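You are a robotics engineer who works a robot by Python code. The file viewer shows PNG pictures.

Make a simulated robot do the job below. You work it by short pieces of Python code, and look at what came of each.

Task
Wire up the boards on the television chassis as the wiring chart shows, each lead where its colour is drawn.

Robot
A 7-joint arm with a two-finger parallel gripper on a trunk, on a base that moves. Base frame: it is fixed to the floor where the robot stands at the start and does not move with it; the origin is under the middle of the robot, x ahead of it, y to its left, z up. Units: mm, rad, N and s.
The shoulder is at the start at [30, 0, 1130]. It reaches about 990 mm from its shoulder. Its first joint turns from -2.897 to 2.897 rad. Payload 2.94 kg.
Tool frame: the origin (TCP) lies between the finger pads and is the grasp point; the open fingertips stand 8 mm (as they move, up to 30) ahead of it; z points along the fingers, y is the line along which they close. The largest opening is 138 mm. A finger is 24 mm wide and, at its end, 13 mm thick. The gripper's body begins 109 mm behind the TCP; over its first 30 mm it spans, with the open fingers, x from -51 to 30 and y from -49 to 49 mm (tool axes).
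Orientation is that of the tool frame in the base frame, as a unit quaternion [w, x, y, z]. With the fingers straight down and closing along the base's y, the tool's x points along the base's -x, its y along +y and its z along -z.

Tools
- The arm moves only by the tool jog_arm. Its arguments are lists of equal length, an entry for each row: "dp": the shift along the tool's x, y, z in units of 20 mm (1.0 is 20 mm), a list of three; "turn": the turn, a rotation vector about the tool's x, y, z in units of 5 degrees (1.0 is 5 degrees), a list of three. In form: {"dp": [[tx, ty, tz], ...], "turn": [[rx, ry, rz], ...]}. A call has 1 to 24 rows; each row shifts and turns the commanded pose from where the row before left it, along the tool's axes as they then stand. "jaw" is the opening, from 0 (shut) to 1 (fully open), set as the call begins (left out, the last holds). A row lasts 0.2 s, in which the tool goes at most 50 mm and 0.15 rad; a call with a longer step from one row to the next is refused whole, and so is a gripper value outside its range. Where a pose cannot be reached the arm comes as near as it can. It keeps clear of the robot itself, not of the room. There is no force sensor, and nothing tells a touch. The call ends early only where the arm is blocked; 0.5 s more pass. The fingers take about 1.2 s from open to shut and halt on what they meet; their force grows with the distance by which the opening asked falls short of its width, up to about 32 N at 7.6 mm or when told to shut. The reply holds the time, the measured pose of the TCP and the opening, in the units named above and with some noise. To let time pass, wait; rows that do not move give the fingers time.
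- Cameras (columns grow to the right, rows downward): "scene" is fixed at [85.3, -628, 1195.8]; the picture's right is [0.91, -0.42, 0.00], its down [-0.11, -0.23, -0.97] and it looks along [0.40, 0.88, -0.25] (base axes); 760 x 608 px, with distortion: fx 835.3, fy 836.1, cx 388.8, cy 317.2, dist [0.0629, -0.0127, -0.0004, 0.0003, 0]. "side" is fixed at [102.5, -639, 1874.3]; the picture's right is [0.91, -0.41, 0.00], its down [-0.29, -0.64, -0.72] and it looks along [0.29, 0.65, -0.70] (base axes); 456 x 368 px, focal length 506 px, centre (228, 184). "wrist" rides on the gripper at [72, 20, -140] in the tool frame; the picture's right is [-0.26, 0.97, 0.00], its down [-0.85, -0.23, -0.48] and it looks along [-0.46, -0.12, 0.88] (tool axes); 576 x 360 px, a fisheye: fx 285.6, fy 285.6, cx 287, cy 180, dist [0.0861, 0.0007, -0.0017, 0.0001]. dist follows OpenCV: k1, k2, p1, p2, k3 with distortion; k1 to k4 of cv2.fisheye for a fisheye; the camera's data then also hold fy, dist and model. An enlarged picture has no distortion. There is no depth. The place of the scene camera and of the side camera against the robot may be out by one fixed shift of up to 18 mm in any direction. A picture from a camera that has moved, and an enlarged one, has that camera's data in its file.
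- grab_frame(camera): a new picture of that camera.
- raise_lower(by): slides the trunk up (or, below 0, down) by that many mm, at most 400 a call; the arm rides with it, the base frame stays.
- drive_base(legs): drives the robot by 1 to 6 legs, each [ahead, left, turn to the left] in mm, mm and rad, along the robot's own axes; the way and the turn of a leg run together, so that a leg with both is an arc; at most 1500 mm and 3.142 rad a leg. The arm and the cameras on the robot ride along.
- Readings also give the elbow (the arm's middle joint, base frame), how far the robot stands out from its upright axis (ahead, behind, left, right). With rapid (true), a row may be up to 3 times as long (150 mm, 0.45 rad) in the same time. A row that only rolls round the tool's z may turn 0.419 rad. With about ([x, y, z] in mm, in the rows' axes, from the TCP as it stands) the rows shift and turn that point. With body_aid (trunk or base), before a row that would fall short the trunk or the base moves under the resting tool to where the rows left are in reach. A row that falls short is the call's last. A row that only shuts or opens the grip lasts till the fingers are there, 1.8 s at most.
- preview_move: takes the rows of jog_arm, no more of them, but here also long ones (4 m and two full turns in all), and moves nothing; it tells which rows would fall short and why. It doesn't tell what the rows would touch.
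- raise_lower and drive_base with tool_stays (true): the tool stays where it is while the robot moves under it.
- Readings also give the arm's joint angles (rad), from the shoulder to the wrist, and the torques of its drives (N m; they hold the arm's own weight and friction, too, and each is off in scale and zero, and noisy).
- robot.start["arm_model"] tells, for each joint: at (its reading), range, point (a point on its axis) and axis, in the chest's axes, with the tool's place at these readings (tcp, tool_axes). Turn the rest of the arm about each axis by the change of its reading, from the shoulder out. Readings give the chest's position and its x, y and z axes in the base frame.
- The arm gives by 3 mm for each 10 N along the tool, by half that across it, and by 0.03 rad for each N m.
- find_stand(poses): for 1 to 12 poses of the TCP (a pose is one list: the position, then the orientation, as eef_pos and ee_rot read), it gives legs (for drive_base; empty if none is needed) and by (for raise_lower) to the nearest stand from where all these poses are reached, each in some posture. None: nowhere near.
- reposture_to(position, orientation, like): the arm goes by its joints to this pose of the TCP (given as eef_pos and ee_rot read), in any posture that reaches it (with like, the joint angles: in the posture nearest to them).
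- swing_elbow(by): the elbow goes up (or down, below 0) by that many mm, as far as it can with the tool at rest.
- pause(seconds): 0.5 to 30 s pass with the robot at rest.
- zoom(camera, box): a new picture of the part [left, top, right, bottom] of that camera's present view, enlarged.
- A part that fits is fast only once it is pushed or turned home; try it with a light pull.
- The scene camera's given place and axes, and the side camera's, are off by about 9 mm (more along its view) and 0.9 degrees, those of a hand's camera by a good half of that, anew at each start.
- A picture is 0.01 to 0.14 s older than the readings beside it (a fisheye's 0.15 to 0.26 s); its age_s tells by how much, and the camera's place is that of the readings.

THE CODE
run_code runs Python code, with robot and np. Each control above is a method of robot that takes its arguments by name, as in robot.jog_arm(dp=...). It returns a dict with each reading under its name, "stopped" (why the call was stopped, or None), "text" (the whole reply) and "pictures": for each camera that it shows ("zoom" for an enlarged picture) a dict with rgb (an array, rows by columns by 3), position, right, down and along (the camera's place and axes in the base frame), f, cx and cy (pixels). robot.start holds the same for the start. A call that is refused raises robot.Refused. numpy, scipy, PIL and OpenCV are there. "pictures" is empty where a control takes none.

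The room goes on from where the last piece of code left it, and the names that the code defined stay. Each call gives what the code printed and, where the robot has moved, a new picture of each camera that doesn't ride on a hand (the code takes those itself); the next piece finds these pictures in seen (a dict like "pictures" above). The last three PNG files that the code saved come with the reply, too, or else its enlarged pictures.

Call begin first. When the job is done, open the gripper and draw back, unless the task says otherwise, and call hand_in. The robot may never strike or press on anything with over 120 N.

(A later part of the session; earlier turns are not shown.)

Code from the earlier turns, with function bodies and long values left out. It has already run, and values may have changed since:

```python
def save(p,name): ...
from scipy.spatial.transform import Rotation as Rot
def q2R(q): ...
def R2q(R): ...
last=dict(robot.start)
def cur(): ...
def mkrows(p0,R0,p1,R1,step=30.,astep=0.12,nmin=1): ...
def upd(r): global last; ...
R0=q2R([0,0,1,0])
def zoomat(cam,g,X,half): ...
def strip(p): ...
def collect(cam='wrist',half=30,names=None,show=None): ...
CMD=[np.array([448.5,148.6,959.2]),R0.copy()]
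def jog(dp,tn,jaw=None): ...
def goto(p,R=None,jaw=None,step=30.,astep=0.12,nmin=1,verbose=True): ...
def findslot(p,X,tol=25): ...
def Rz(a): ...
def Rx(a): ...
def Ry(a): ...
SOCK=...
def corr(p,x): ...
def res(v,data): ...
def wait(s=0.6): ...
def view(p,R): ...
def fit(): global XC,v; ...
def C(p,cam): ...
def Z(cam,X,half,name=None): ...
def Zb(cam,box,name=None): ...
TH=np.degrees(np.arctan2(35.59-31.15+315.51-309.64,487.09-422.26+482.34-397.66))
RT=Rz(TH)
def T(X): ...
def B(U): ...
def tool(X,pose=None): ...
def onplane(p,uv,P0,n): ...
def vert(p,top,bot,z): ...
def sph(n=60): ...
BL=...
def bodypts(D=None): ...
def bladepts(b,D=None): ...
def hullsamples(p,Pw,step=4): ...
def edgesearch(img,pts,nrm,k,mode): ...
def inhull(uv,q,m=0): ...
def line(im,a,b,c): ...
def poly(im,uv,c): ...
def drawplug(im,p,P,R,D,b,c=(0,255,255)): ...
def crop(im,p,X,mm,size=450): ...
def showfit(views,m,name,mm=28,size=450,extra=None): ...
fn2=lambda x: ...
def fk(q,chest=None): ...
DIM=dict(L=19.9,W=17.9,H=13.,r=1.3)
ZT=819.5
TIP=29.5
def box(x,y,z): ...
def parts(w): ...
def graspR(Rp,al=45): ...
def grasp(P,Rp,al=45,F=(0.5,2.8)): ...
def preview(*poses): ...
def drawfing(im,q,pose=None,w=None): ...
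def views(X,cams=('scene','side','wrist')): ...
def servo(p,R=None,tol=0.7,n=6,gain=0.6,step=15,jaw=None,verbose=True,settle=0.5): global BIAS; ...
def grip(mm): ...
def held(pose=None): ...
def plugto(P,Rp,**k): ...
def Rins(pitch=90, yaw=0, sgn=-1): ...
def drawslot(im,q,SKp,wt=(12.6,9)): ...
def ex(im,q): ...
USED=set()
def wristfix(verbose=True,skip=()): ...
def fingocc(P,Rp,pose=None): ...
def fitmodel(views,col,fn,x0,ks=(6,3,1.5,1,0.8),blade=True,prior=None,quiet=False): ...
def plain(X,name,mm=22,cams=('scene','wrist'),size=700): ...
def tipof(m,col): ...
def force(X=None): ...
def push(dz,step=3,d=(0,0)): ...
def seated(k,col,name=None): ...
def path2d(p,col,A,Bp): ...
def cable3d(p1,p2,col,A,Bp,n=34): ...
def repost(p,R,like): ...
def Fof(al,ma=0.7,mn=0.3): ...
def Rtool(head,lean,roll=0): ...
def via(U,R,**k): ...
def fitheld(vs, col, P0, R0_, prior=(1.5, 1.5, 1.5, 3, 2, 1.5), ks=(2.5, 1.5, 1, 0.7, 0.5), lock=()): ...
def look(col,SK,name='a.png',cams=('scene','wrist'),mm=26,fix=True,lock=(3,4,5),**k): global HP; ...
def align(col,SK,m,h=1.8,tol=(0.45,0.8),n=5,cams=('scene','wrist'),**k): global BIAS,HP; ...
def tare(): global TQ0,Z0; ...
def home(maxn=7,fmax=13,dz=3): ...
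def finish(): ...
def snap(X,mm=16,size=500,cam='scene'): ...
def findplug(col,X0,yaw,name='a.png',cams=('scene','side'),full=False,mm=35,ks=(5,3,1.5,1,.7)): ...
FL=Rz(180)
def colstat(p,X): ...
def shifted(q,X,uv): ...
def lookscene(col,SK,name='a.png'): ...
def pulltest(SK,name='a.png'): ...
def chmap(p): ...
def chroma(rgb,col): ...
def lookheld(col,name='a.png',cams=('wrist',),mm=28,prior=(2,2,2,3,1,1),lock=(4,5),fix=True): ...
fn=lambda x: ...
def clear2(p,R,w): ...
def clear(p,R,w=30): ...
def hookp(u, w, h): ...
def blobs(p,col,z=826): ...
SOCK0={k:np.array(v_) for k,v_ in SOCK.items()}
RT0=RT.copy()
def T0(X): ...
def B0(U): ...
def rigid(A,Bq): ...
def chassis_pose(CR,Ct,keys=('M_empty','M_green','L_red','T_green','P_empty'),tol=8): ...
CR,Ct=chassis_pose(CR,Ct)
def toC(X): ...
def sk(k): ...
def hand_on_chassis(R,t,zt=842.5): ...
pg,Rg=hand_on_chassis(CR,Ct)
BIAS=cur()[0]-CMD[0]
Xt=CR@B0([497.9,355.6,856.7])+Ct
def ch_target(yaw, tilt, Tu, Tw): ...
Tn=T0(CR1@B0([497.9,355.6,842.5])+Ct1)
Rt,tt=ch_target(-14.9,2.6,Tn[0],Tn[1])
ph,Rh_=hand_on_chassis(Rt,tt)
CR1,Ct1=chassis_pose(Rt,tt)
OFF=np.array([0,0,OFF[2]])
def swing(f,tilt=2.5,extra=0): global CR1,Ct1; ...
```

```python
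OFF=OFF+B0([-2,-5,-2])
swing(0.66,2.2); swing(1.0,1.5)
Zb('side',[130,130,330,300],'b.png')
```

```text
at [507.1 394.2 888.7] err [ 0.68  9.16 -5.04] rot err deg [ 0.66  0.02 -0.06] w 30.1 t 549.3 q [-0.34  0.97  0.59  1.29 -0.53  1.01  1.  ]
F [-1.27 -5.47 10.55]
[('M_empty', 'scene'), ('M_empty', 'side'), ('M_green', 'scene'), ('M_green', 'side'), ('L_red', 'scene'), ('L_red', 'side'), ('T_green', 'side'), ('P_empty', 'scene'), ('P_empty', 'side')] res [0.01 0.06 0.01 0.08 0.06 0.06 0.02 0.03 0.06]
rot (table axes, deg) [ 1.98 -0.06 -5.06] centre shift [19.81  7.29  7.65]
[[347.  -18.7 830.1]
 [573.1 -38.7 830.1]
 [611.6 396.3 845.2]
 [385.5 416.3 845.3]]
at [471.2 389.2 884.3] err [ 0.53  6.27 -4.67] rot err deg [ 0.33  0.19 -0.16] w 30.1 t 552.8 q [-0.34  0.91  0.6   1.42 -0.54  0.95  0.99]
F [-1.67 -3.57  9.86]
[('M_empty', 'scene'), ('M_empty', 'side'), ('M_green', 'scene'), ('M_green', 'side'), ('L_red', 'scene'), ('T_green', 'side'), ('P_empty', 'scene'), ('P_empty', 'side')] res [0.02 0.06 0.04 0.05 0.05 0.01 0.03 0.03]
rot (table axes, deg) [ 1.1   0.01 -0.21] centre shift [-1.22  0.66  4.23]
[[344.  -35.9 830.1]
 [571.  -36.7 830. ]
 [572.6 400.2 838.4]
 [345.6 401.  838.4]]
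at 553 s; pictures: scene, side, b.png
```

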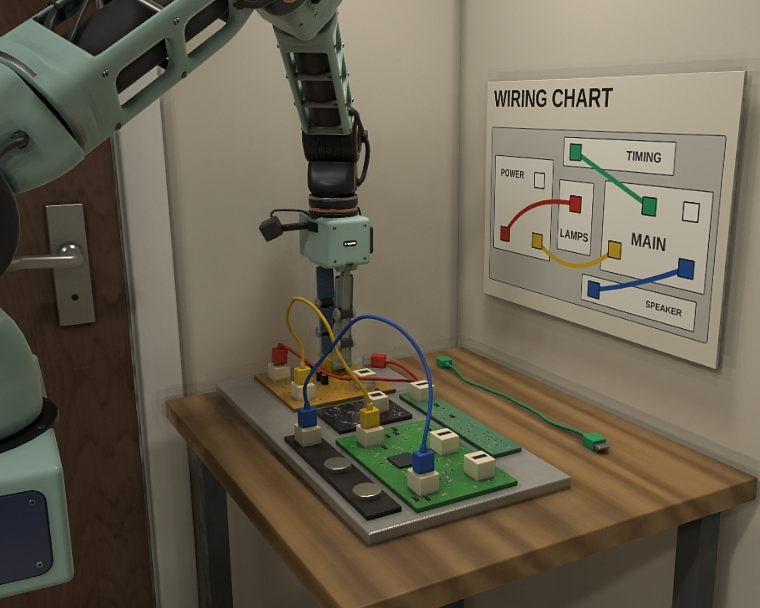

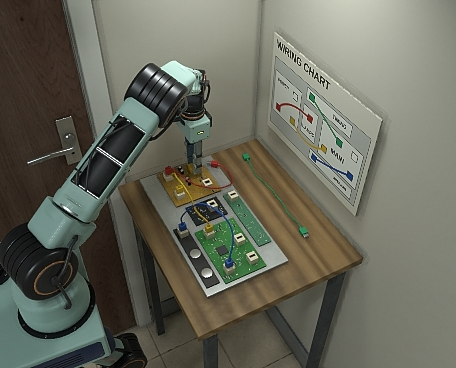

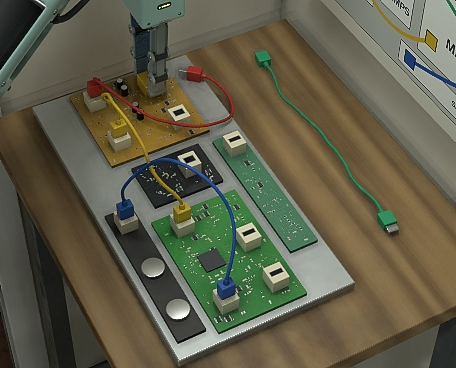

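```python
ph,Rh_=hand_on_chassis(np.eye(3),np.zeros(3))
goto(ph+B0([0,-1,1]),Rh_,step=1.5,astep=0.003); wait(); print(force())
push(1.5); grip(42)
goto(CMD[0]+[0,0,30],step=8); goto(CMD[0]+B0([0,-10,170]),step=25); goto([480,200,1130],RT0@R0); wait()
CR,Ct=chassis_pose(np.eye(3),np.zeros(3))
sA=Zb('scene',[250,280,650,600],'a.png'); sB=Zb('side',[130,130,330,290],'b.png')
```

```text
at [472.3 391.3 875.7] err [-0.03  3.29  3.2 ] rot err deg [ 0.91  0.26 -0.16] w 30.1 t 555.9 q [-0.36  0.94  0.58  1.39 -0.55  0.97  0.99]
[ 0.91  0.9  -6.47]
push 1.5 at [472.3 391.3 875.7] meas-cmd [-0.03  3.29  4.7 ] rot [ 0.91  0.26 -0.16] w 30.1 F [ 1.14  1.16 -9.  ]
grip 41.8 [470.7 390.3 871. ]
at [472.9 391.  902.9] err [0.57 2.99 1.9 ] rot err deg [ 0.12 -0.11 -0.05] w 41.8 t 560.5 q [-0.35  0.91  0.61  1.38 -0.56  1.02  1.  ]
at [ 472.   380.3 1072.7] err [-1.01  2.26  1.7 ] rot err deg [ 0.12 -0.11 -0.16] w 41.8 t 562.4 q [-0.31  0.7   0.7   1.23 -0.44  1.36  0.91]
at [ 478.8  202.7 1131.1] err [-1.2  2.7  1.1] rot err deg [ 0.46 -0.1  -0.05] w 41.8 t 564.2 q [ 0.14  0.4   0.76  1.52 -0.27  1.33  0.57]
[('M_empty', 'scene'), ('M_empty', 'side'), ('M_green', 'scene'), ('M_green', 'side'), ('L_red', 'scene'), ('T_green', 'side'), ('P_empty', 'scene'), ('P_empty', 'side')] res [0.02 0.05 0.02 0.06 0.06 0.07 0.06 0.05]
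rot (table axes, deg) [-0.01  0.06 -0.19] centre shift [-1.31  0.89  0.02]
[[344.  -35.7 830.2]
 [571.  -36.5 830. ]
 [572.4 400.5 829.9]
 [345.4 401.3 830.1]]
at 565 s; pictures: scene, side, a.png, b.png
```

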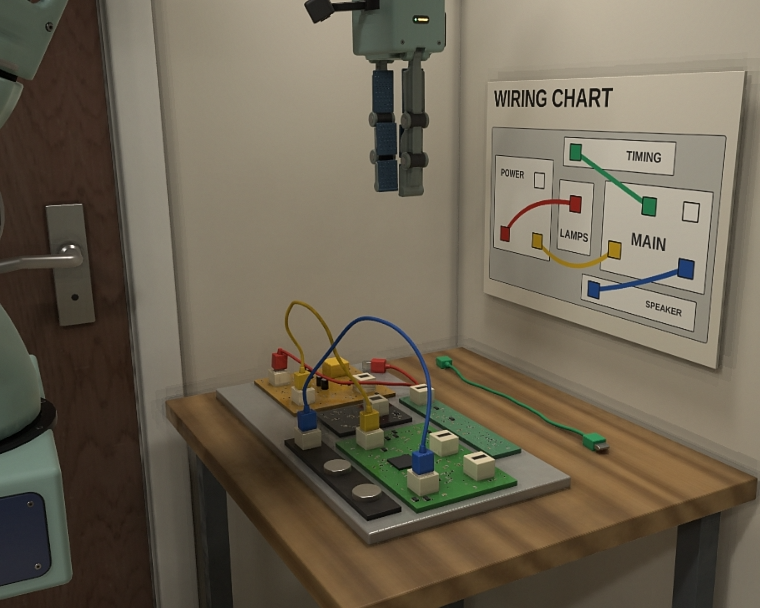

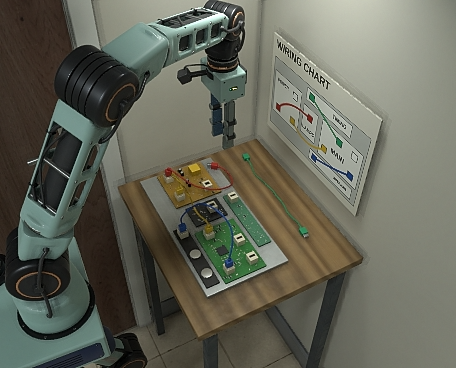

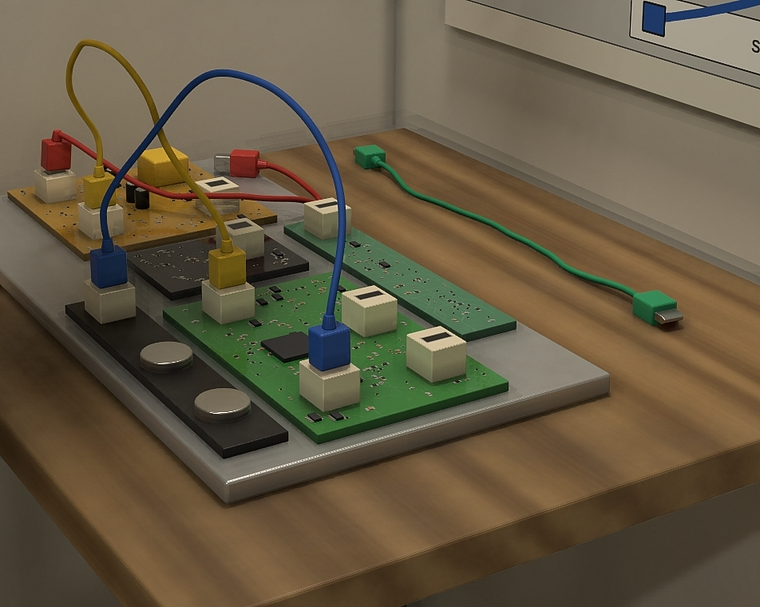

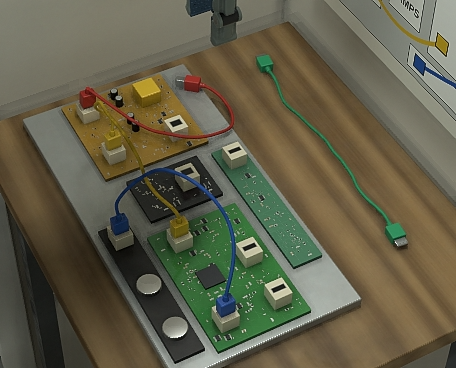

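```python
for k in SOCK:
    X=CR@SOCK0[k]+Ct; X[2]=SOCK0[k][2]; SOCK[k]=list(X)
USED.discard('L_red')
for k,c in(('P_red','red'),('P_yel','yel'),('M_yel','yel'),('S_blue','blue'),('M_blue','blue')): print(k,end=' '); seated(k,c)
X0=B([556.5,351.5,839]); vs=views(X0,('scene','side'))
fn=lambda x:(x[:3],Rz(x[3])@Ry(x[4])@Rx(x[5]),DIM,BL['red'])
x=fitmodel(vs,'red',fn,[*X0,132,0,90],blade=False,ks=(5,3,1.5,1,.7)); showfit(vs,fn(x),'a.png',mm=40,size=560); print(T(x[:3]),x[3]-TH)
PP,Rp=fn(x)[:2]
def cables():
    global CAB
    sA=Zb('scene',[250,270,520,486]); sB=Zb('side',[150,130,290,270]); CAB={}
    for c,a_,b_ in(('yel','M_yel','P_yel'),('blue','M_blue','S_blue')): CAB[c]=cable3d(sA,sB,c,np.array(SOCK[a_])+[0,0,28],np.array(SOCK[b_])+[0,0,28],n=20)
    return sA,sB
sA,sB=cables(); save(sA,'b.png'); save(sB,'c.png')
cr=cable3d(sA,sB,'red',PP-18*Rp[:,0],np.array(SOCK['P_red'])+[0,0,28],n=20)
print(np.c_[T(cr),T(CAB['yel']),T(CAB['blue'])].round(0))
```

```text
P_red fit [ 1.55 -0.11  2.67] n [67, 31] med 0.218
P_yel fit [ 0.33  0.44 -0.06] n [51, 37] med 0.078
M_yel fit [ 0.33  0.3  -0.2 ] n [83, 36] med 0.054
S_blue fit [ 0.62  0.29 -0.12] n [60, 33] med 0.035
M_blue fit [-0.06  0.58  0.06] n [79, 38] med 0.083
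fit [534.89 389.69 840.23 145.89  -0.83  93.69] n [85, 37] med 0.075
[560.43 351.96 840.23] 141.94096413646815
len 301.104501597914
len 298.6068742193074
len 296.24504618365245
[[575. 338. 840. 426. 124. 885. 422.   3. 885.]
 [581. 324. 837. 419. 124. 899. 426.   5. 900.]
 [585. 309. 833. 412. 129. 912. 431.   8. 915.]
 [584. 294. 831. 405. 129. 926. 438.  18. 924.]
 [579. 280. 833. 399. 137. 936. 441.  25. 938.]
 [571. 267. 838. 395. 141. 949. 443.  36. 949.]
 [560. 257. 842. 396. 151. 956. 441.  46. 961.]
 [546. 252. 846. 395. 161. 967. 437.  56. 971.]
 [531. 250. 849. 393. 174. 975. 430.  68. 980.]
 [516. 251. 852. 385. 179. 984. 423.  80. 985.]
 [502. 257. 854. 375. 187. 987. 415.  94. 987.]
 [490. 267. 854. 377. 198. 976. 408. 107. 984.]
 [481. 279. 852. 380. 209. 965. 403. 119. 975.]
 [471. 292. 850. 384. 219. 954. 400. 130. 964.]
 [462. 303. 853. 389. 229. 943. 396. 139. 952.]
 [453. 315. 857. 395. 239. 931. 390. 147. 939.]
 [445. 327. 864. 402. 248. 920. 383. 153. 927.]
 [436. 338. 871. 407. 258. 909. 374. 156. 915.]
 [427. 348. 878. 412. 268. 898. 368. 158. 900.]
 [418. 359. 884. 416. 279. 887. 369. 160. 885.]]
at 565 s; pictures: a.png, b.png, c.png
```

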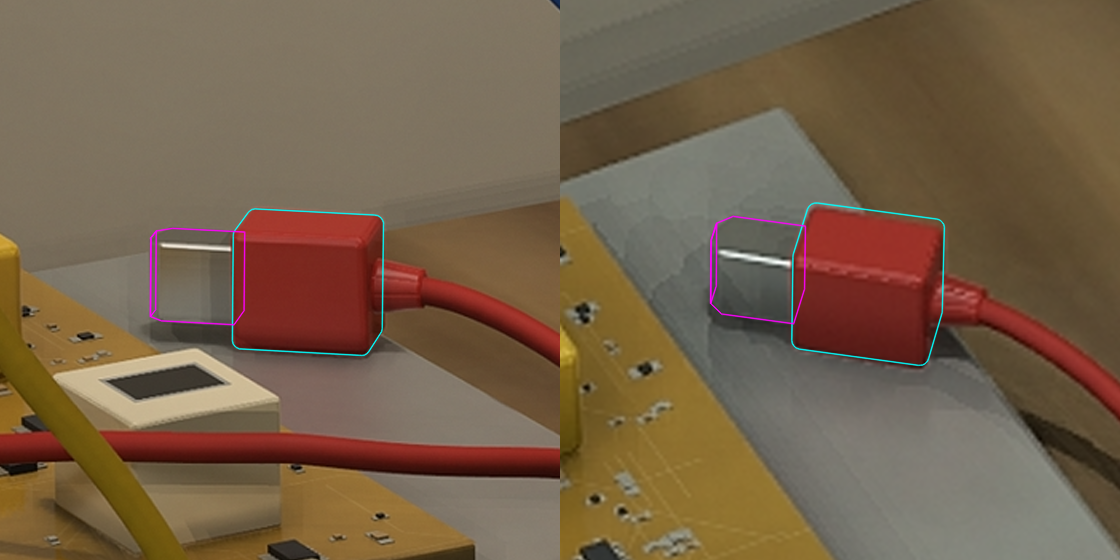

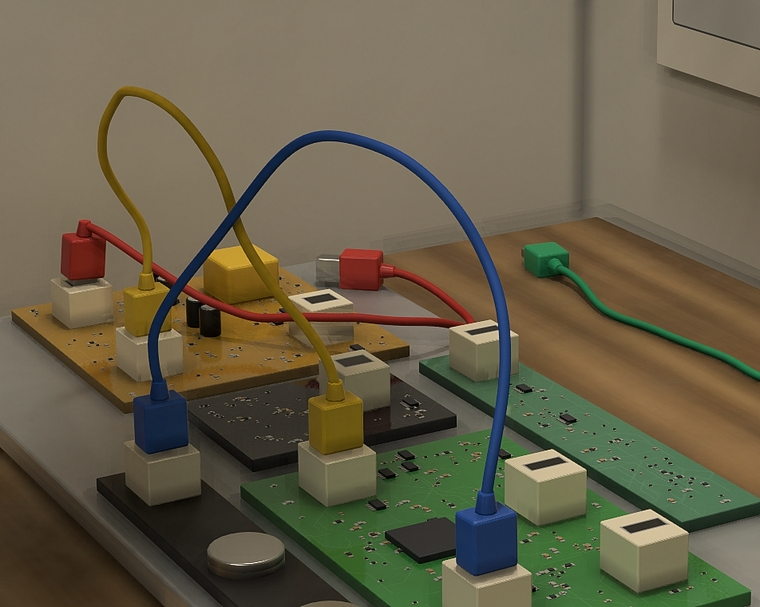

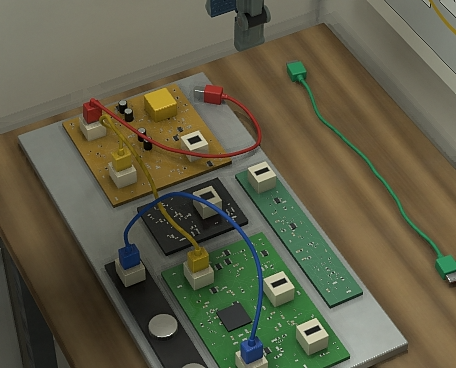

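```python
r=robot.grab_frame(camera='scene'); 
from PIL import Image
Image.fromarray(r['pictures']['scene']['rgb']).save('s0.png')
r2=robot.grab_frame(camera='side'); Image.fromarray(r2['pictures']['side']['rgb']).save('s1.png')
r3=robot.grab_frame(camera='wrist'); Image.fromarray(r3['pictures']['wrist']['rgb']).save('s2.png')
print(cur())
```

```text
(array([ 479. ,  202.7, 1130.9]), array([[-1.  , -0.07, -0.  ],
       [-0.07,  1.  ,  0.  ],
       [-0.  ,  0.  , -1.  ]]))
at 565 s; pictures: s0.png, s1.png, s2.png
```

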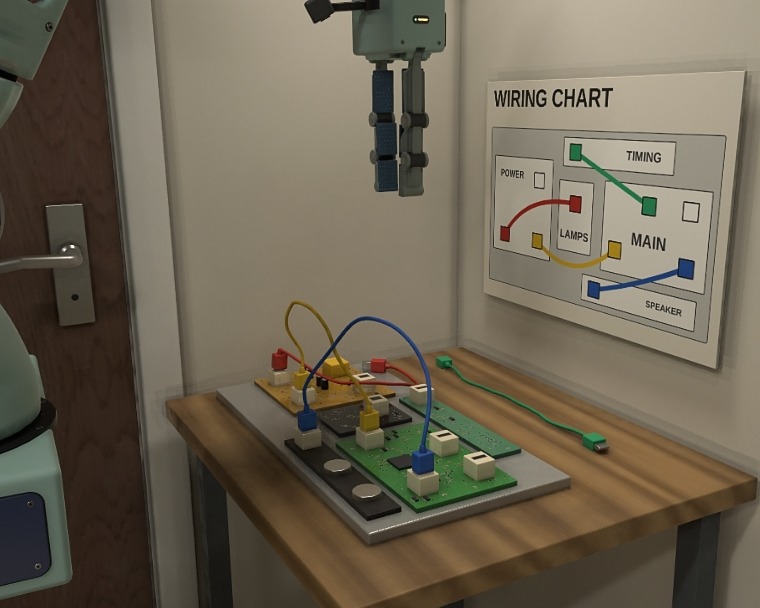

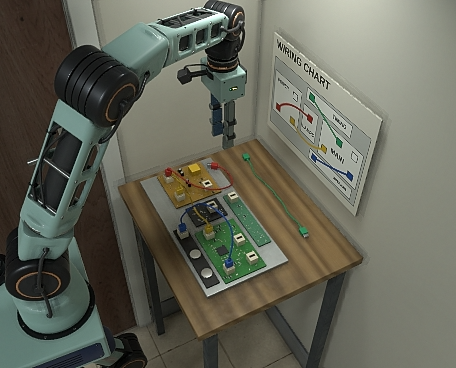

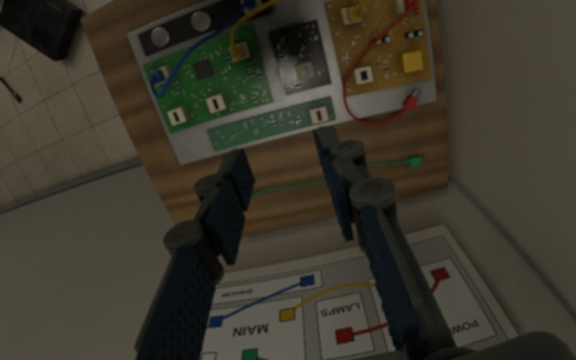

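```python
print(TIP,DIM,BL,FL,R0,RT,BIAS,PP,Rp)
Zb('scene',[240,320,460,420],'a.png')
```

```text
29.5 {'L': 19.9, 'W': 17.9, 'H': 13.0, 'r': 1.3} {'red': {'w': 11.6, 't': 8, 'l': 12.5, 'c': 2, 'ct': 2, 'cw': 0.0}, 'yel': {'w': 11.6, 't': 8, 'l': 12.5, 'c': 2, 'ct': 2, 'cw': 0.0}, 'blue': {'w': 14, 't': 4.5, 'l': 9.5, 'c': 2, 'ct': 1.7, 'cw': 0.0}, 'green': {'w': 14, 't': 4.5, 'l': 9.5, 'c': 2, 'ct': 1.7, 'cw': 0.0}} [[-1. -0.  0.]
 [ 0. -1.  0.]
 [ 0.  0.  1.]] [[-1.  0.  0.]
 [ 0.  1.  0.]
 [ 0.  0. -1.]] [[ 1.   -0.07  0.  ]
 [ 0.07  1.    0.  ]
 [ 0.    0.    1.  ]] [0.15 1.2  0.4 ] [534.89 389.69 840.23] [[-0.83  0.05  0.56]
 [ 0.56  0.05  0.83]
 [ 0.01  1.   -0.06]]
at 565 s; pictures: a.png
```

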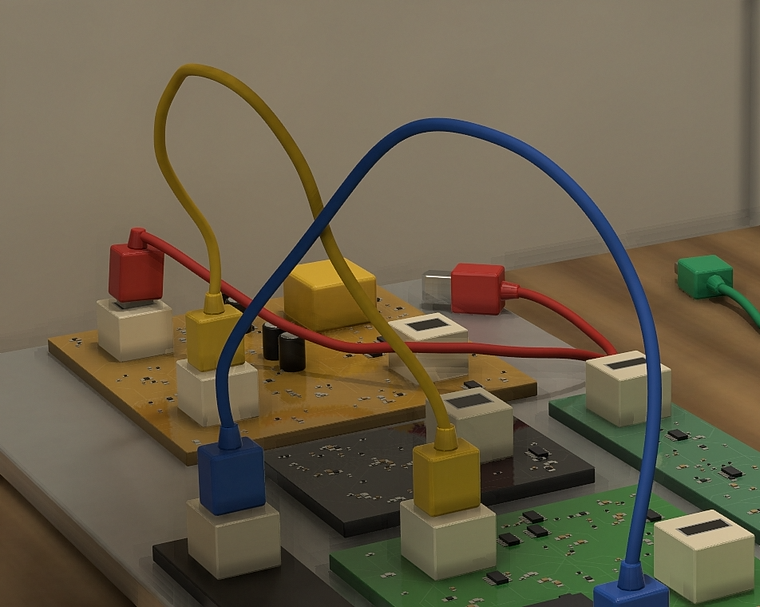

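```python
def cabclear(p,R,w=30,cabs=None):
    h=w/2; bx=dict(fl=([-13,13],[-h-24,-h],[-109,TIP]),fr=([-13,13],[h,h+24],[-109,TIP]),body=([-51,30],[-49,49],[-185,-109]),cam=([30,95],[0,42],[-165,-120]),wrist=([-50,50],[-50,50],[-300,-185]))
    o={}
    for c,X in (cabs or CAB).items():
        s=np.linspace(0,len(X)-1,120); Xi=np.stack([np.interp(s,np.arange(len(X)),X[:,k]) for k in range(3)],1); L=(Xi-p)@R
        ds={k:np.linalg.norm(np.maximum(np.maximum(np.array(b)[:,0]-L,L-np.array(b)[:,1]),0),axis=1).min() for k,b in bx.items()}
        k=min(ds,key=ds.get); o[c]=(k,round(float(ds[k])))
    return o
def pathcheck(poses,w=30,n=8):
    p0,R0_=CMD
    for p,R in poses:
        rv=Rot.from_matrix(R0_.T@R).as_rotvec(); best={}; mn=np.array([1e9]*3)
        for t in np.linspace(0,1,n+1):
            pi,Ri_=p0+(p-p0)*t,R0_@Rot.from_rotvec(rv*t).as_matrix()
            for c,v in cabclear(pi,Ri_,w).items():
                if c not in best or v[1]<best[c][1]: best[c]=v
            mn=np.minimum(mn,np.array(list(clear(pi,Ri_,w).values())).min(0))
        print('leg to',T(p).round(),'walls/height',mn,best); p0,R0_=p,R
cables(); print({c:T(X)[::3].round().tolist() for c,X in CAB.items()})
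x=seated('P_red','red','a.png')
SK=np.array(SOCK['P_red'])
Rg=Rtool(90,8,180); tipP=SK+B([1.0,3.0,9.5]); pg=tipP-TIP*Rg[:,2]
print(T(SK),clear(pg,Rg,30))
W=[(CMD[0].copy(),Rtool(90,0,180)),(pg+[0,0,190],Rg),(pg+[0,0,45],Rg),(pg,Rg)]
pathcheck(W); preview(*W)
```

```text
len 301.44810499435675
len 298.58311292758265
{'yel': [[426.0, 124.0, 885.0], [404.0, 128.0, 926.0], [396.0, 150.0, 956.0], [385.0, 179.0, 984.0], [380.0, 209.0, 965.0], [395.0, 239.0, 931.0], [412.0, 268.0, 898.0]], 'blue': [[422.0, 3.0, 885.0], [438.0, 18.0, 924.0], [441.0, 45.0, 961.0], [423.0, 80.0, 985.0], [403.0, 119.0, 975.0], [390.0, 147.0, 939.0], [368.0, 157.0, 900.0]]}
fit [ 1.53 -0.15  2.69] n [67, 31] med 0.199
[417.34 362.22 855.75] {'tip': (303, 64, 44), 'kn': (288, 66, 72), 'body': (280, 46, 179), 'cam': (329, 149, 181), 'wrist': (284, 64, 267), 'drum': (264, 54, 279)}
leg to [ 493.  167. 1130.] walls/height [184. 205. 281.] {'yel': ('fr', 135), 'blue': ('fr', 134)}
leg to [ 418.  361. 1084.] walls/height [189.  46. 234.] {'yel': ('fr', 116), 'blue': ('fr', 134)}
leg to [418. 361. 939.] walls/height [264.  46.  89.] {'yel': ('fr', 78), 'blue': ('cam', 145)}
leg to [418. 361. 894.] walls/height [264.  46.  44.] {'yel': ('cam', 54), 'blue': ('cam', 120)}
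every row is in reach
at 565 s; pictures: scene, side, a.png
```

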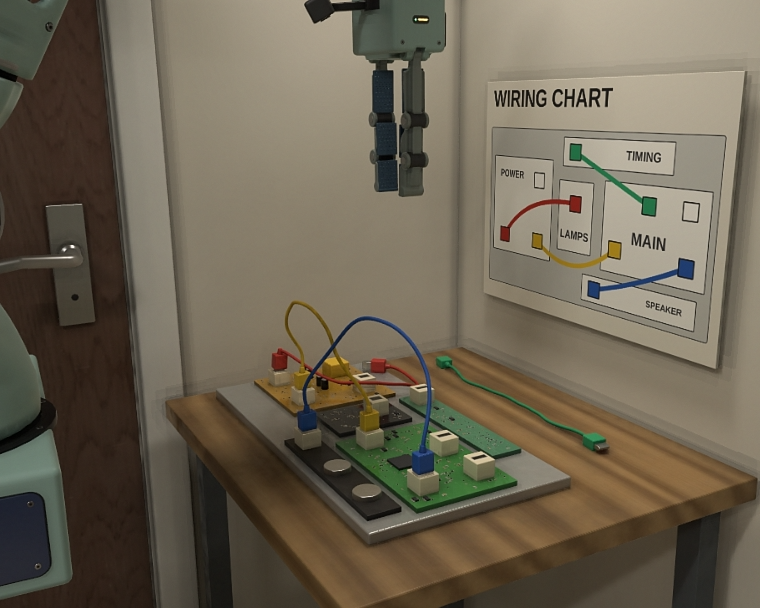

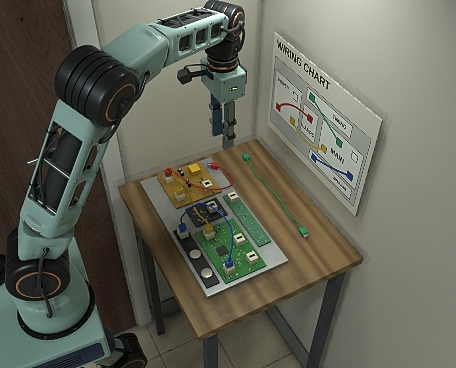

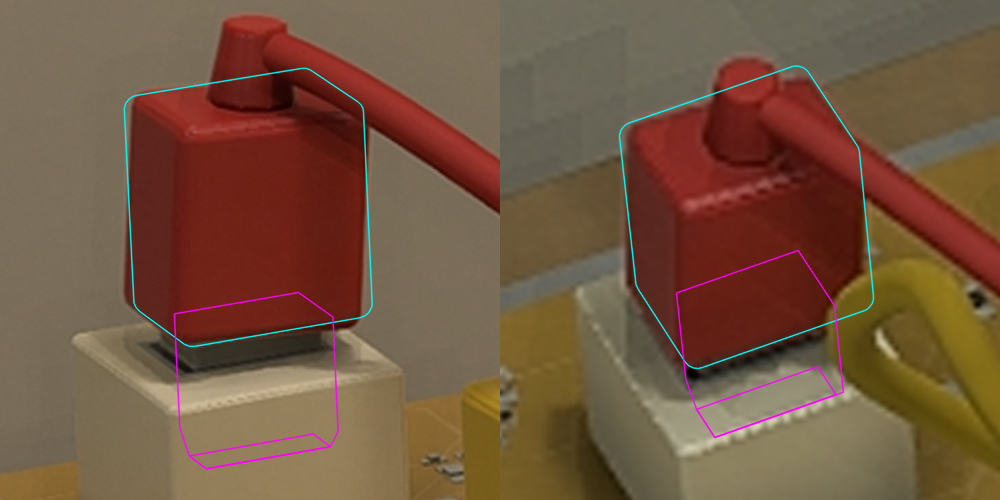

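```python
tipP=SK+B([1.2,6.0,10]); pg=tipP-TIP*Rg[:,2]
goto(CMD[0].copy(),Rtool(90,0,180),jaw=32/138,astep=0.2)
goto(pg+[0,0,190],Rg); goto(pg+[0,0,40]-BIAS,Rg,step=20); wait(0.8)
BIAS=cur()[0]-CMD[0]; print(BIAS)
vs=views(SK+[0,0,25]); ims=[]
for p in vs:
    im,q=crop(p['rgb'],p,SK+[0,0,25],45,520); drawfing(im,q); drawfing(im,q,(pg,Rg)); ims.append(im)
Image.fromarray(np.hstack(ims)).save('a.png')
```

```text
at [ 481.2  202.8 1129. ] err [ 1.2  2.8 -1. ] rot err deg [0.07 0.25 0.19] w 31.8 t 566.9 q [ 0.33  0.53  1.09  1.5  -0.47  1.4  -0.86]
at [ 393.8  394.  1087.1] err [1.3  1.96 2.13] rot err deg [0.28 0.04 0.2 ] w 31.8 t 569.0 q [-0.06  0.61  1.06  1.54 -0.47  1.19 -0.48]
at [392.9 391.1 933.6] err [ 0.55  0.26 -0.96] rot err deg [0.27 0.2  0.29] w 31.8 t 571.0 q [-0.13  0.78  0.9   1.72 -0.65  0.86 -0.39]
[ 0.75  0.26 -0.46]
at 572 s; pictures: scene, side, a.png
```

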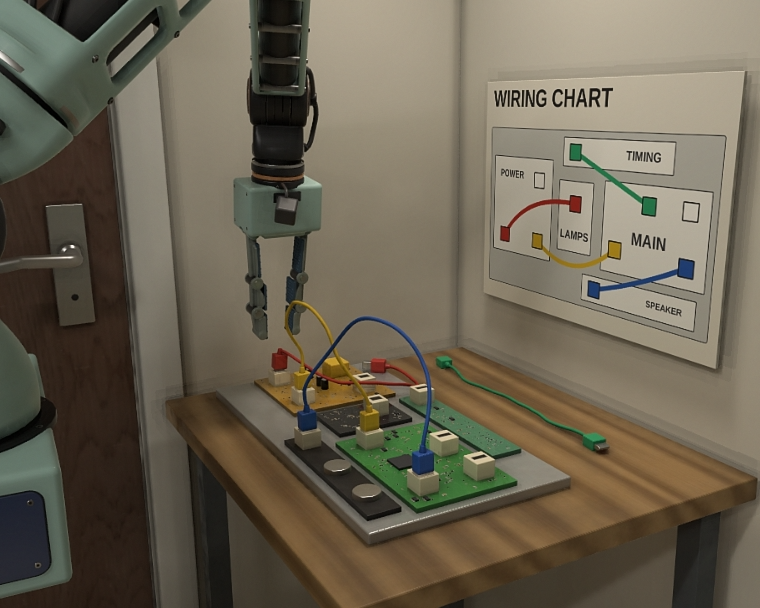

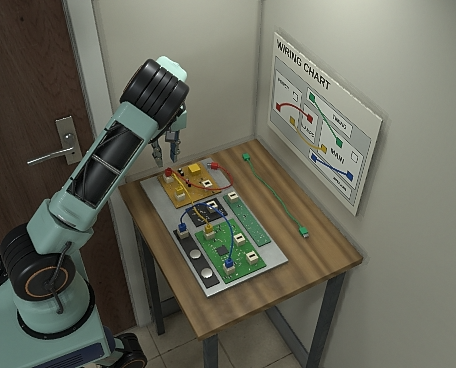

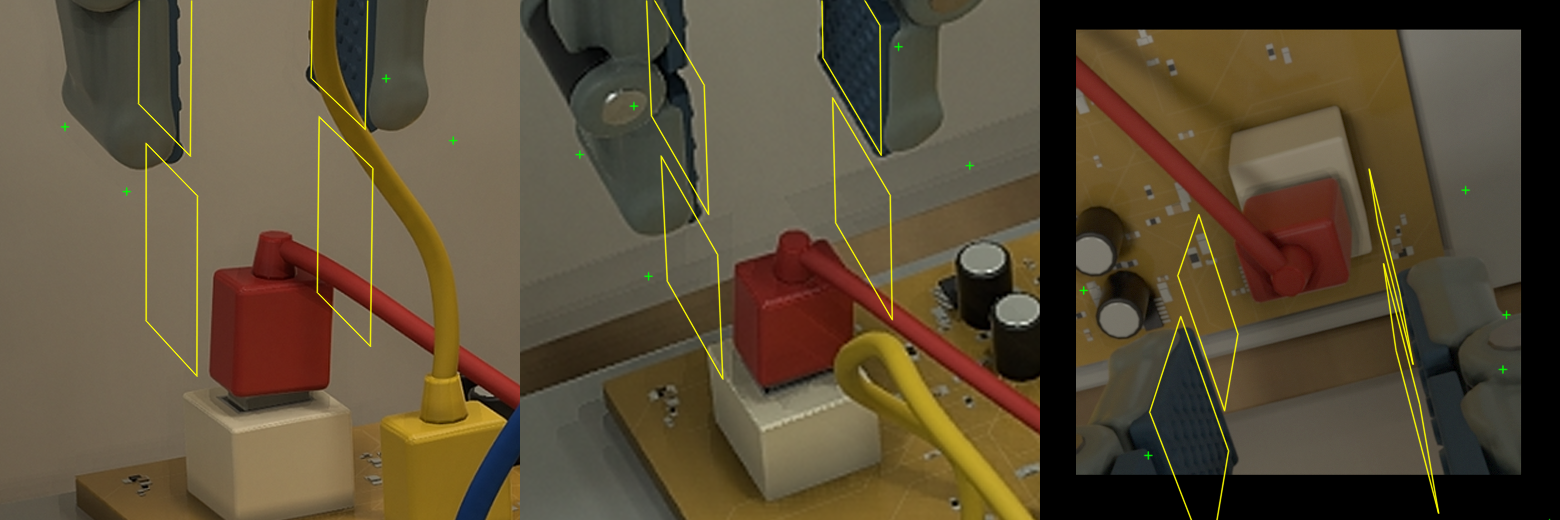

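```python
def fingpic(X,name,mm=30,cams=('scene','side','wrist'),tgt=None):
    ims=[]
    for p in views(X,cams):
        im,q=crop(p['rgb'],p,X,mm,520); drawfing(im,q)
        if tgt is not None: drawfing(im,q,tgt)
        ims.append(im)
    Image.fromarray(np.hstack(ims)).save(name)
servo(pg,Rg,tol=0.9,step=12)
fingpic(SK+[0,0,12],'a.png')
```

```text
servo 2 at [393.3 392.4 895.1] err [0.8  0.36 0.13] rot [0.27 0.2  0.29] bias [-0.51  1.79  0.04] w 31.8 tq [  0.4  -10.76   4.    -6.26  -0.1   -0.22   0.1 ]
at 574 s; pictures: scene, side, a.png
```

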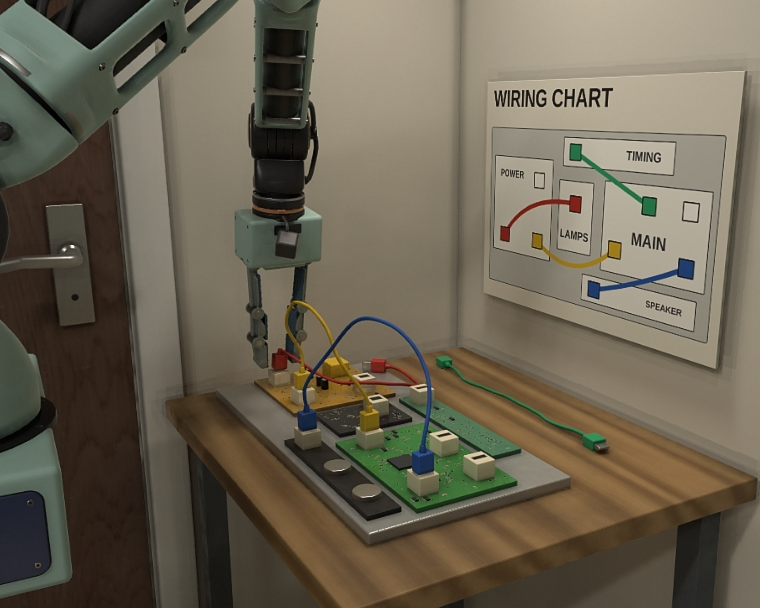

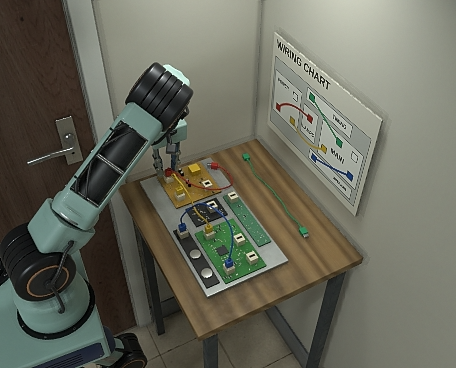

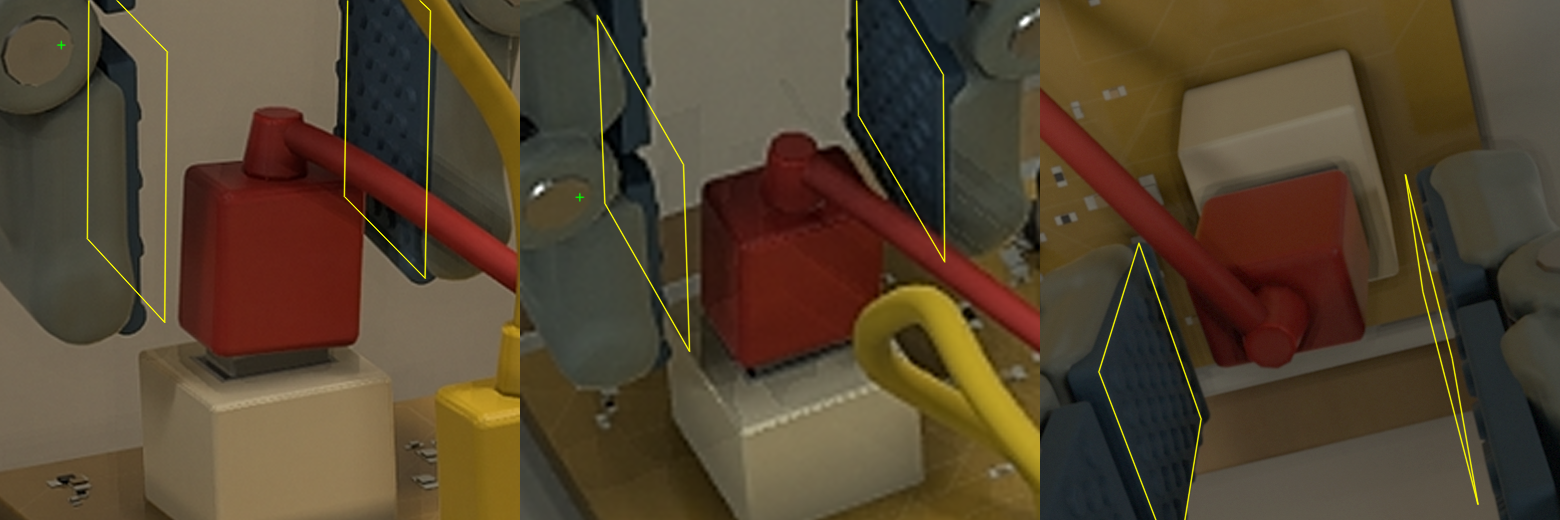

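```python
servo(pg+B([-0.9,0,0]),Rg,tol=0.8,step=6)
tare(); grip(0); print(force())
fingpic(SK+[0,0,12],'a.png')
```

```text
servo 5 at [392.  391.8 895.4] err [ 0.4  -0.18  0.43] rot [0.27 0.2  0.29] bias [-0.79  1.86  0.67] w 31.8 tq [  0.39 -11.03   4.18  -6.57  -0.1   -0.24   0.06]
tare at [392.  391.8 895.4] meas-cmd [-0.38  1.64  1.11]
grip 18.2 [392.2 392.  895.5]
[-0.55 -0.55 -0.04]
at 582 s; pictures: scene, side, a.png
```

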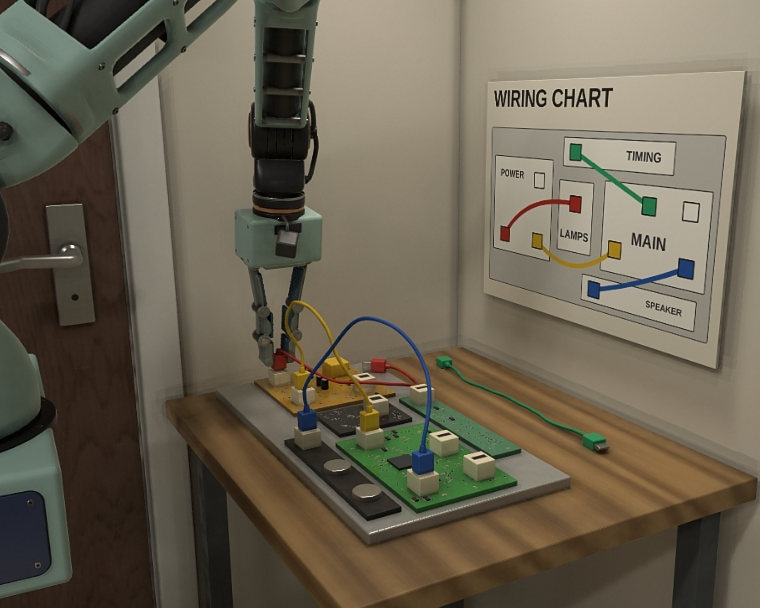

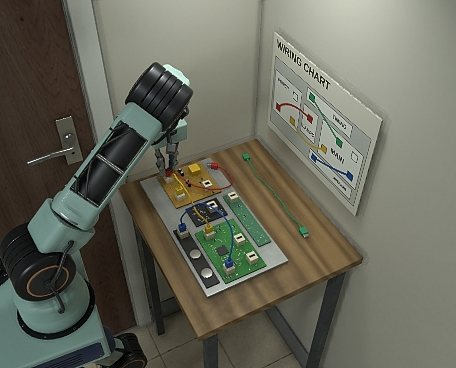

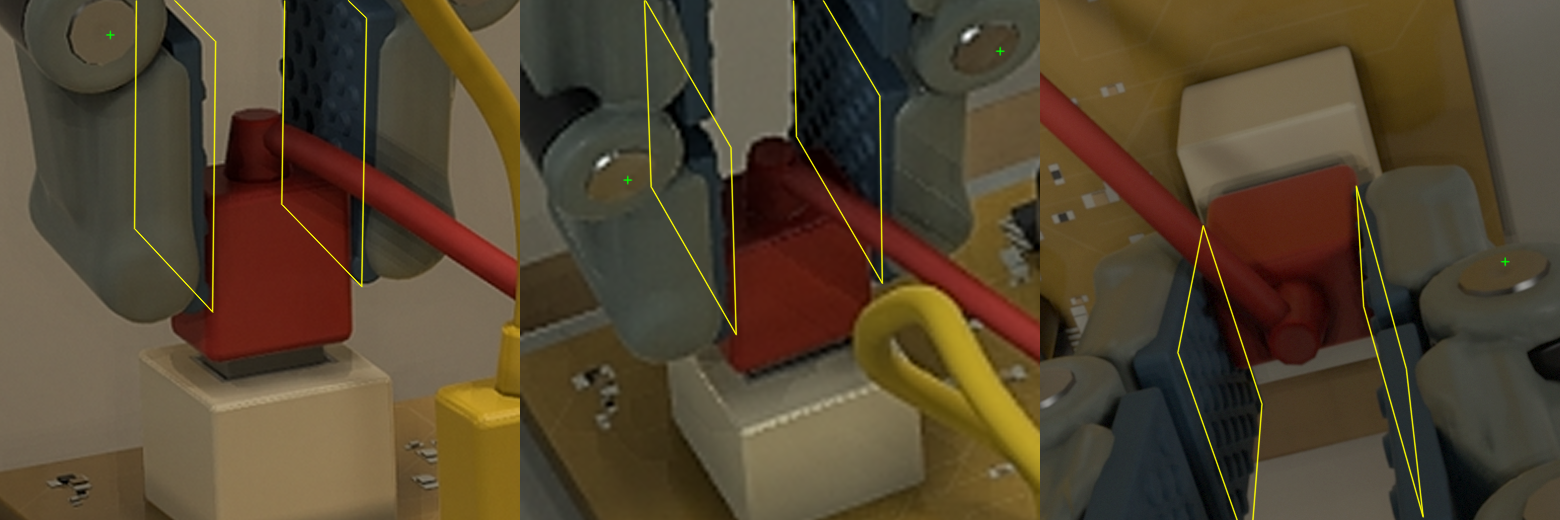

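```python
home(maxn=5,fmax=11.5,dz=2.2)
plain(SK+[0,0,6],'a.png')
```

```text
push 2.2 at [392.2 392.  895.5] meas-cmd [-0.18  1.84  3.41] rot [ 0.2  -0.04  0.28] w 18.2 F [-0.32  0.27 -4.99]
push 2.2 at [392.5 391.  893.9] meas-cmd [0.12 0.84 4.01] rot [0.03 0.12 0.13] w 18.2 F [-0.07  1.33 -6.57]
push 2.2 at [391.6 391.4 892. ] meas-cmd [-0.78  1.24  4.31] rot [0.11 0.19 0.29] w 18.2 F [ 0.29  1.66 -7.31]
push 2.2 at [391.6 391.4 892. ] meas-cmd [-0.78  1.24  6.51] rot [0.11 0.03 0.28] w 18.2 F [ 0.28  2.1  -9.67]
push 2.2 at [391.4 391.3 891.9] meas-cmd [-0.98  1.14  8.61] rot [ 0.28 -0.12  0.27] w 18.2 F [ -0.32   1.66 -14.11]
travel 3.5
at 588 s; pictures: scene, side, a.png
```

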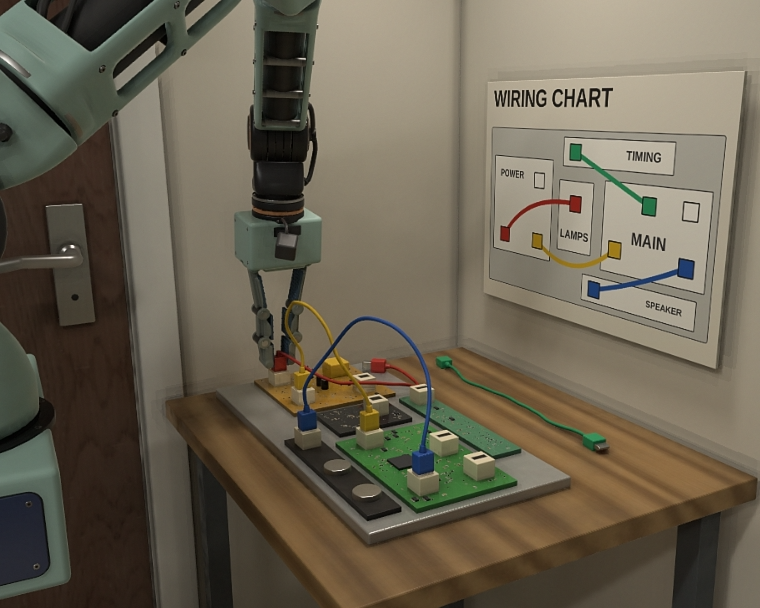

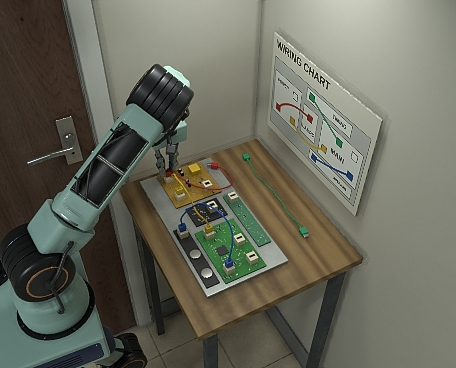

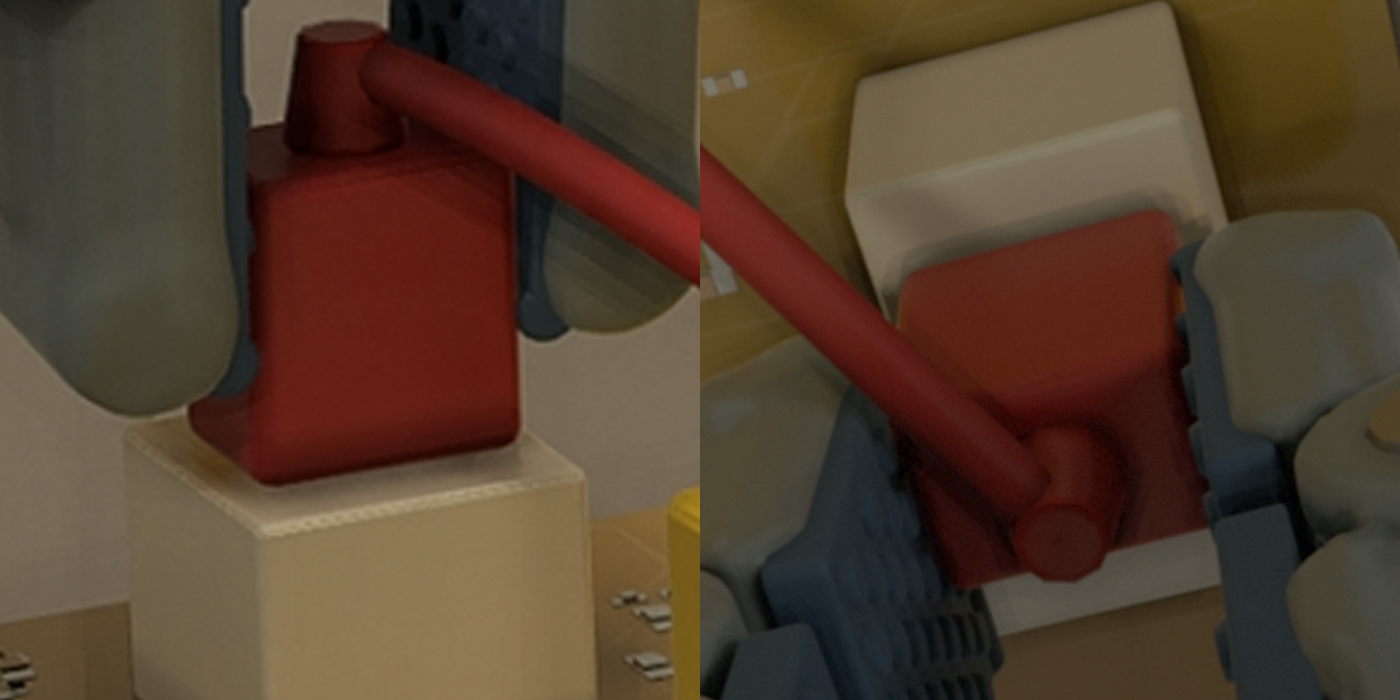

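```python
pulltest(SK)
```

```text
push -8.612848570365145 at [391.6 391.5 891.9] meas-cmd [-0.78  1.34  0.  ] rot [ 0.03 -0.05  0.28] w 18.2 F [ 0.82  1.69 -1.82]
push -2.2 at [392.3 393.5 892.4] meas-cmd [-0.08  3.34 -1.7 ] rot [0.19 0.12 0.29] w 18.2 F [1.31 1.23 6.41]
push 6.5 at [392.3 393.6 892.4] meas-cmd [-0.08  3.44  4.8 ] rot [0.02 0.26 0.46] w 18.2 F [ 2.86  3.86 -4.63]
push -4 at [392.3 393.5 892.4] meas-cmd [-0.08  3.34  0.8 ] rot [0.11 0.19 0.29] w 18.2 F [1.11 1.37 2.36]
at 594 s; pictures: scene, side, a.png
```

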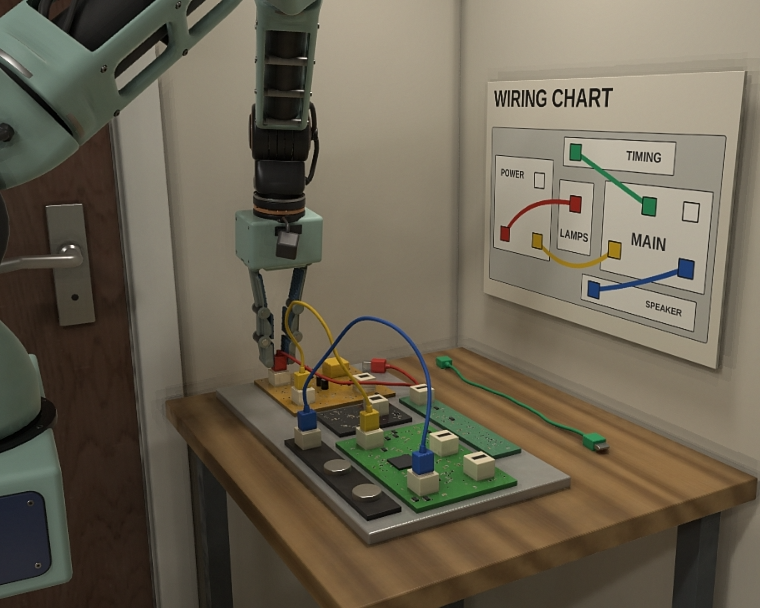

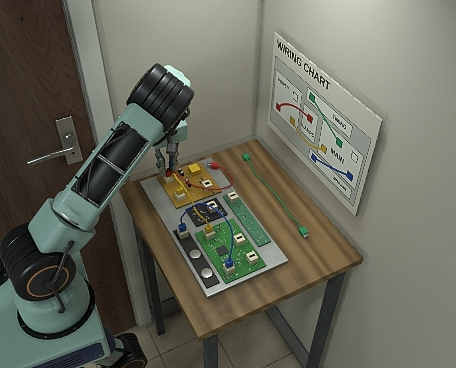

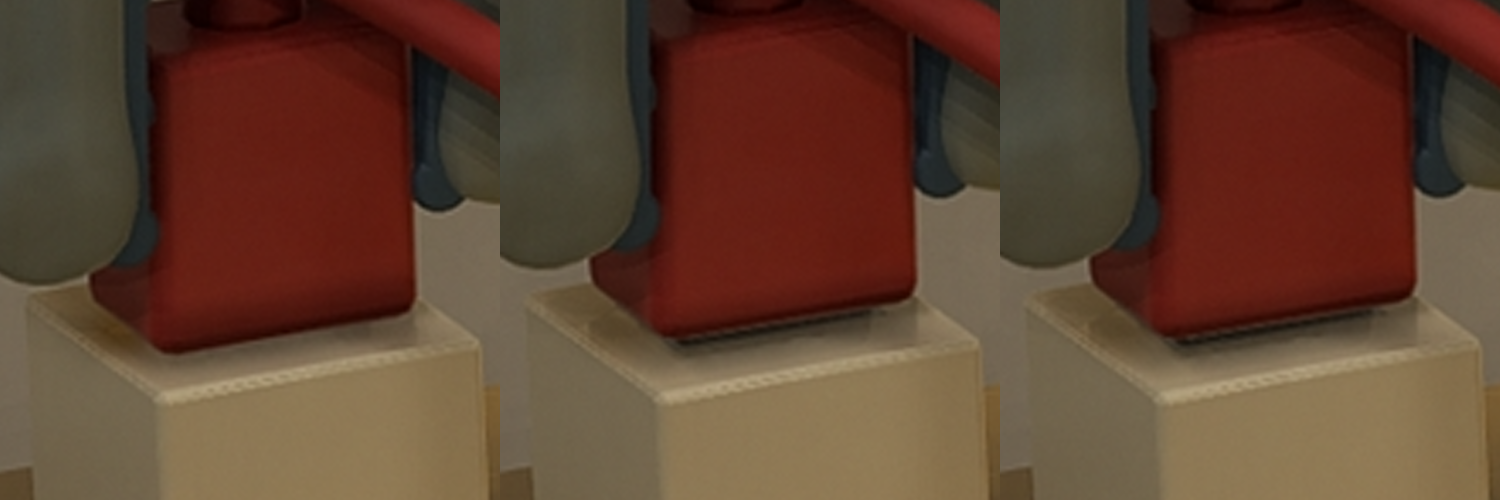

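```python
push(3,d=(0,-1.5)); push(3); push(2.5)
i1=snap(SK+[0,0,4]); push(-6); i2=snap(SK+[0,0,4])
grip(30); i3=snap(SK+[0,0,4])
Image.fromarray(np.hstack([i1,i2,i3])).save('a.png')
```

```text
push 3 at [392.1 393.2 892.4] meas-cmd [-0.38  4.53  3.8 ] rot [ 0.52 -0.03  0.27] w 18.2 F [-1.56 -1.68 -1.39]
push 3 at [393.  391.8 892.6] meas-cmd [0.52 3.13 7.  ] rot [ 0.61 -0.12  0.35] w 18.2 F [-1.36 -1.44 -6.96]
push 2.5 at [393.  391.7 892.6] meas-cmd [0.52 3.03 9.5 ] rot [0.6  0.04 0.36] w 18.2 F [ -0.19  -1.4  -11.07]
push -6 at [393.1 391.8 892.6] meas-cmd [0.62 3.13 3.5 ] rot [0.52 0.12 0.37] w 18.2 F [-0.21 -2.56 -2.31]
grip 29.9 [393.  391.8 889.7]
at 600 s; pictures: scene, side, a.png
```

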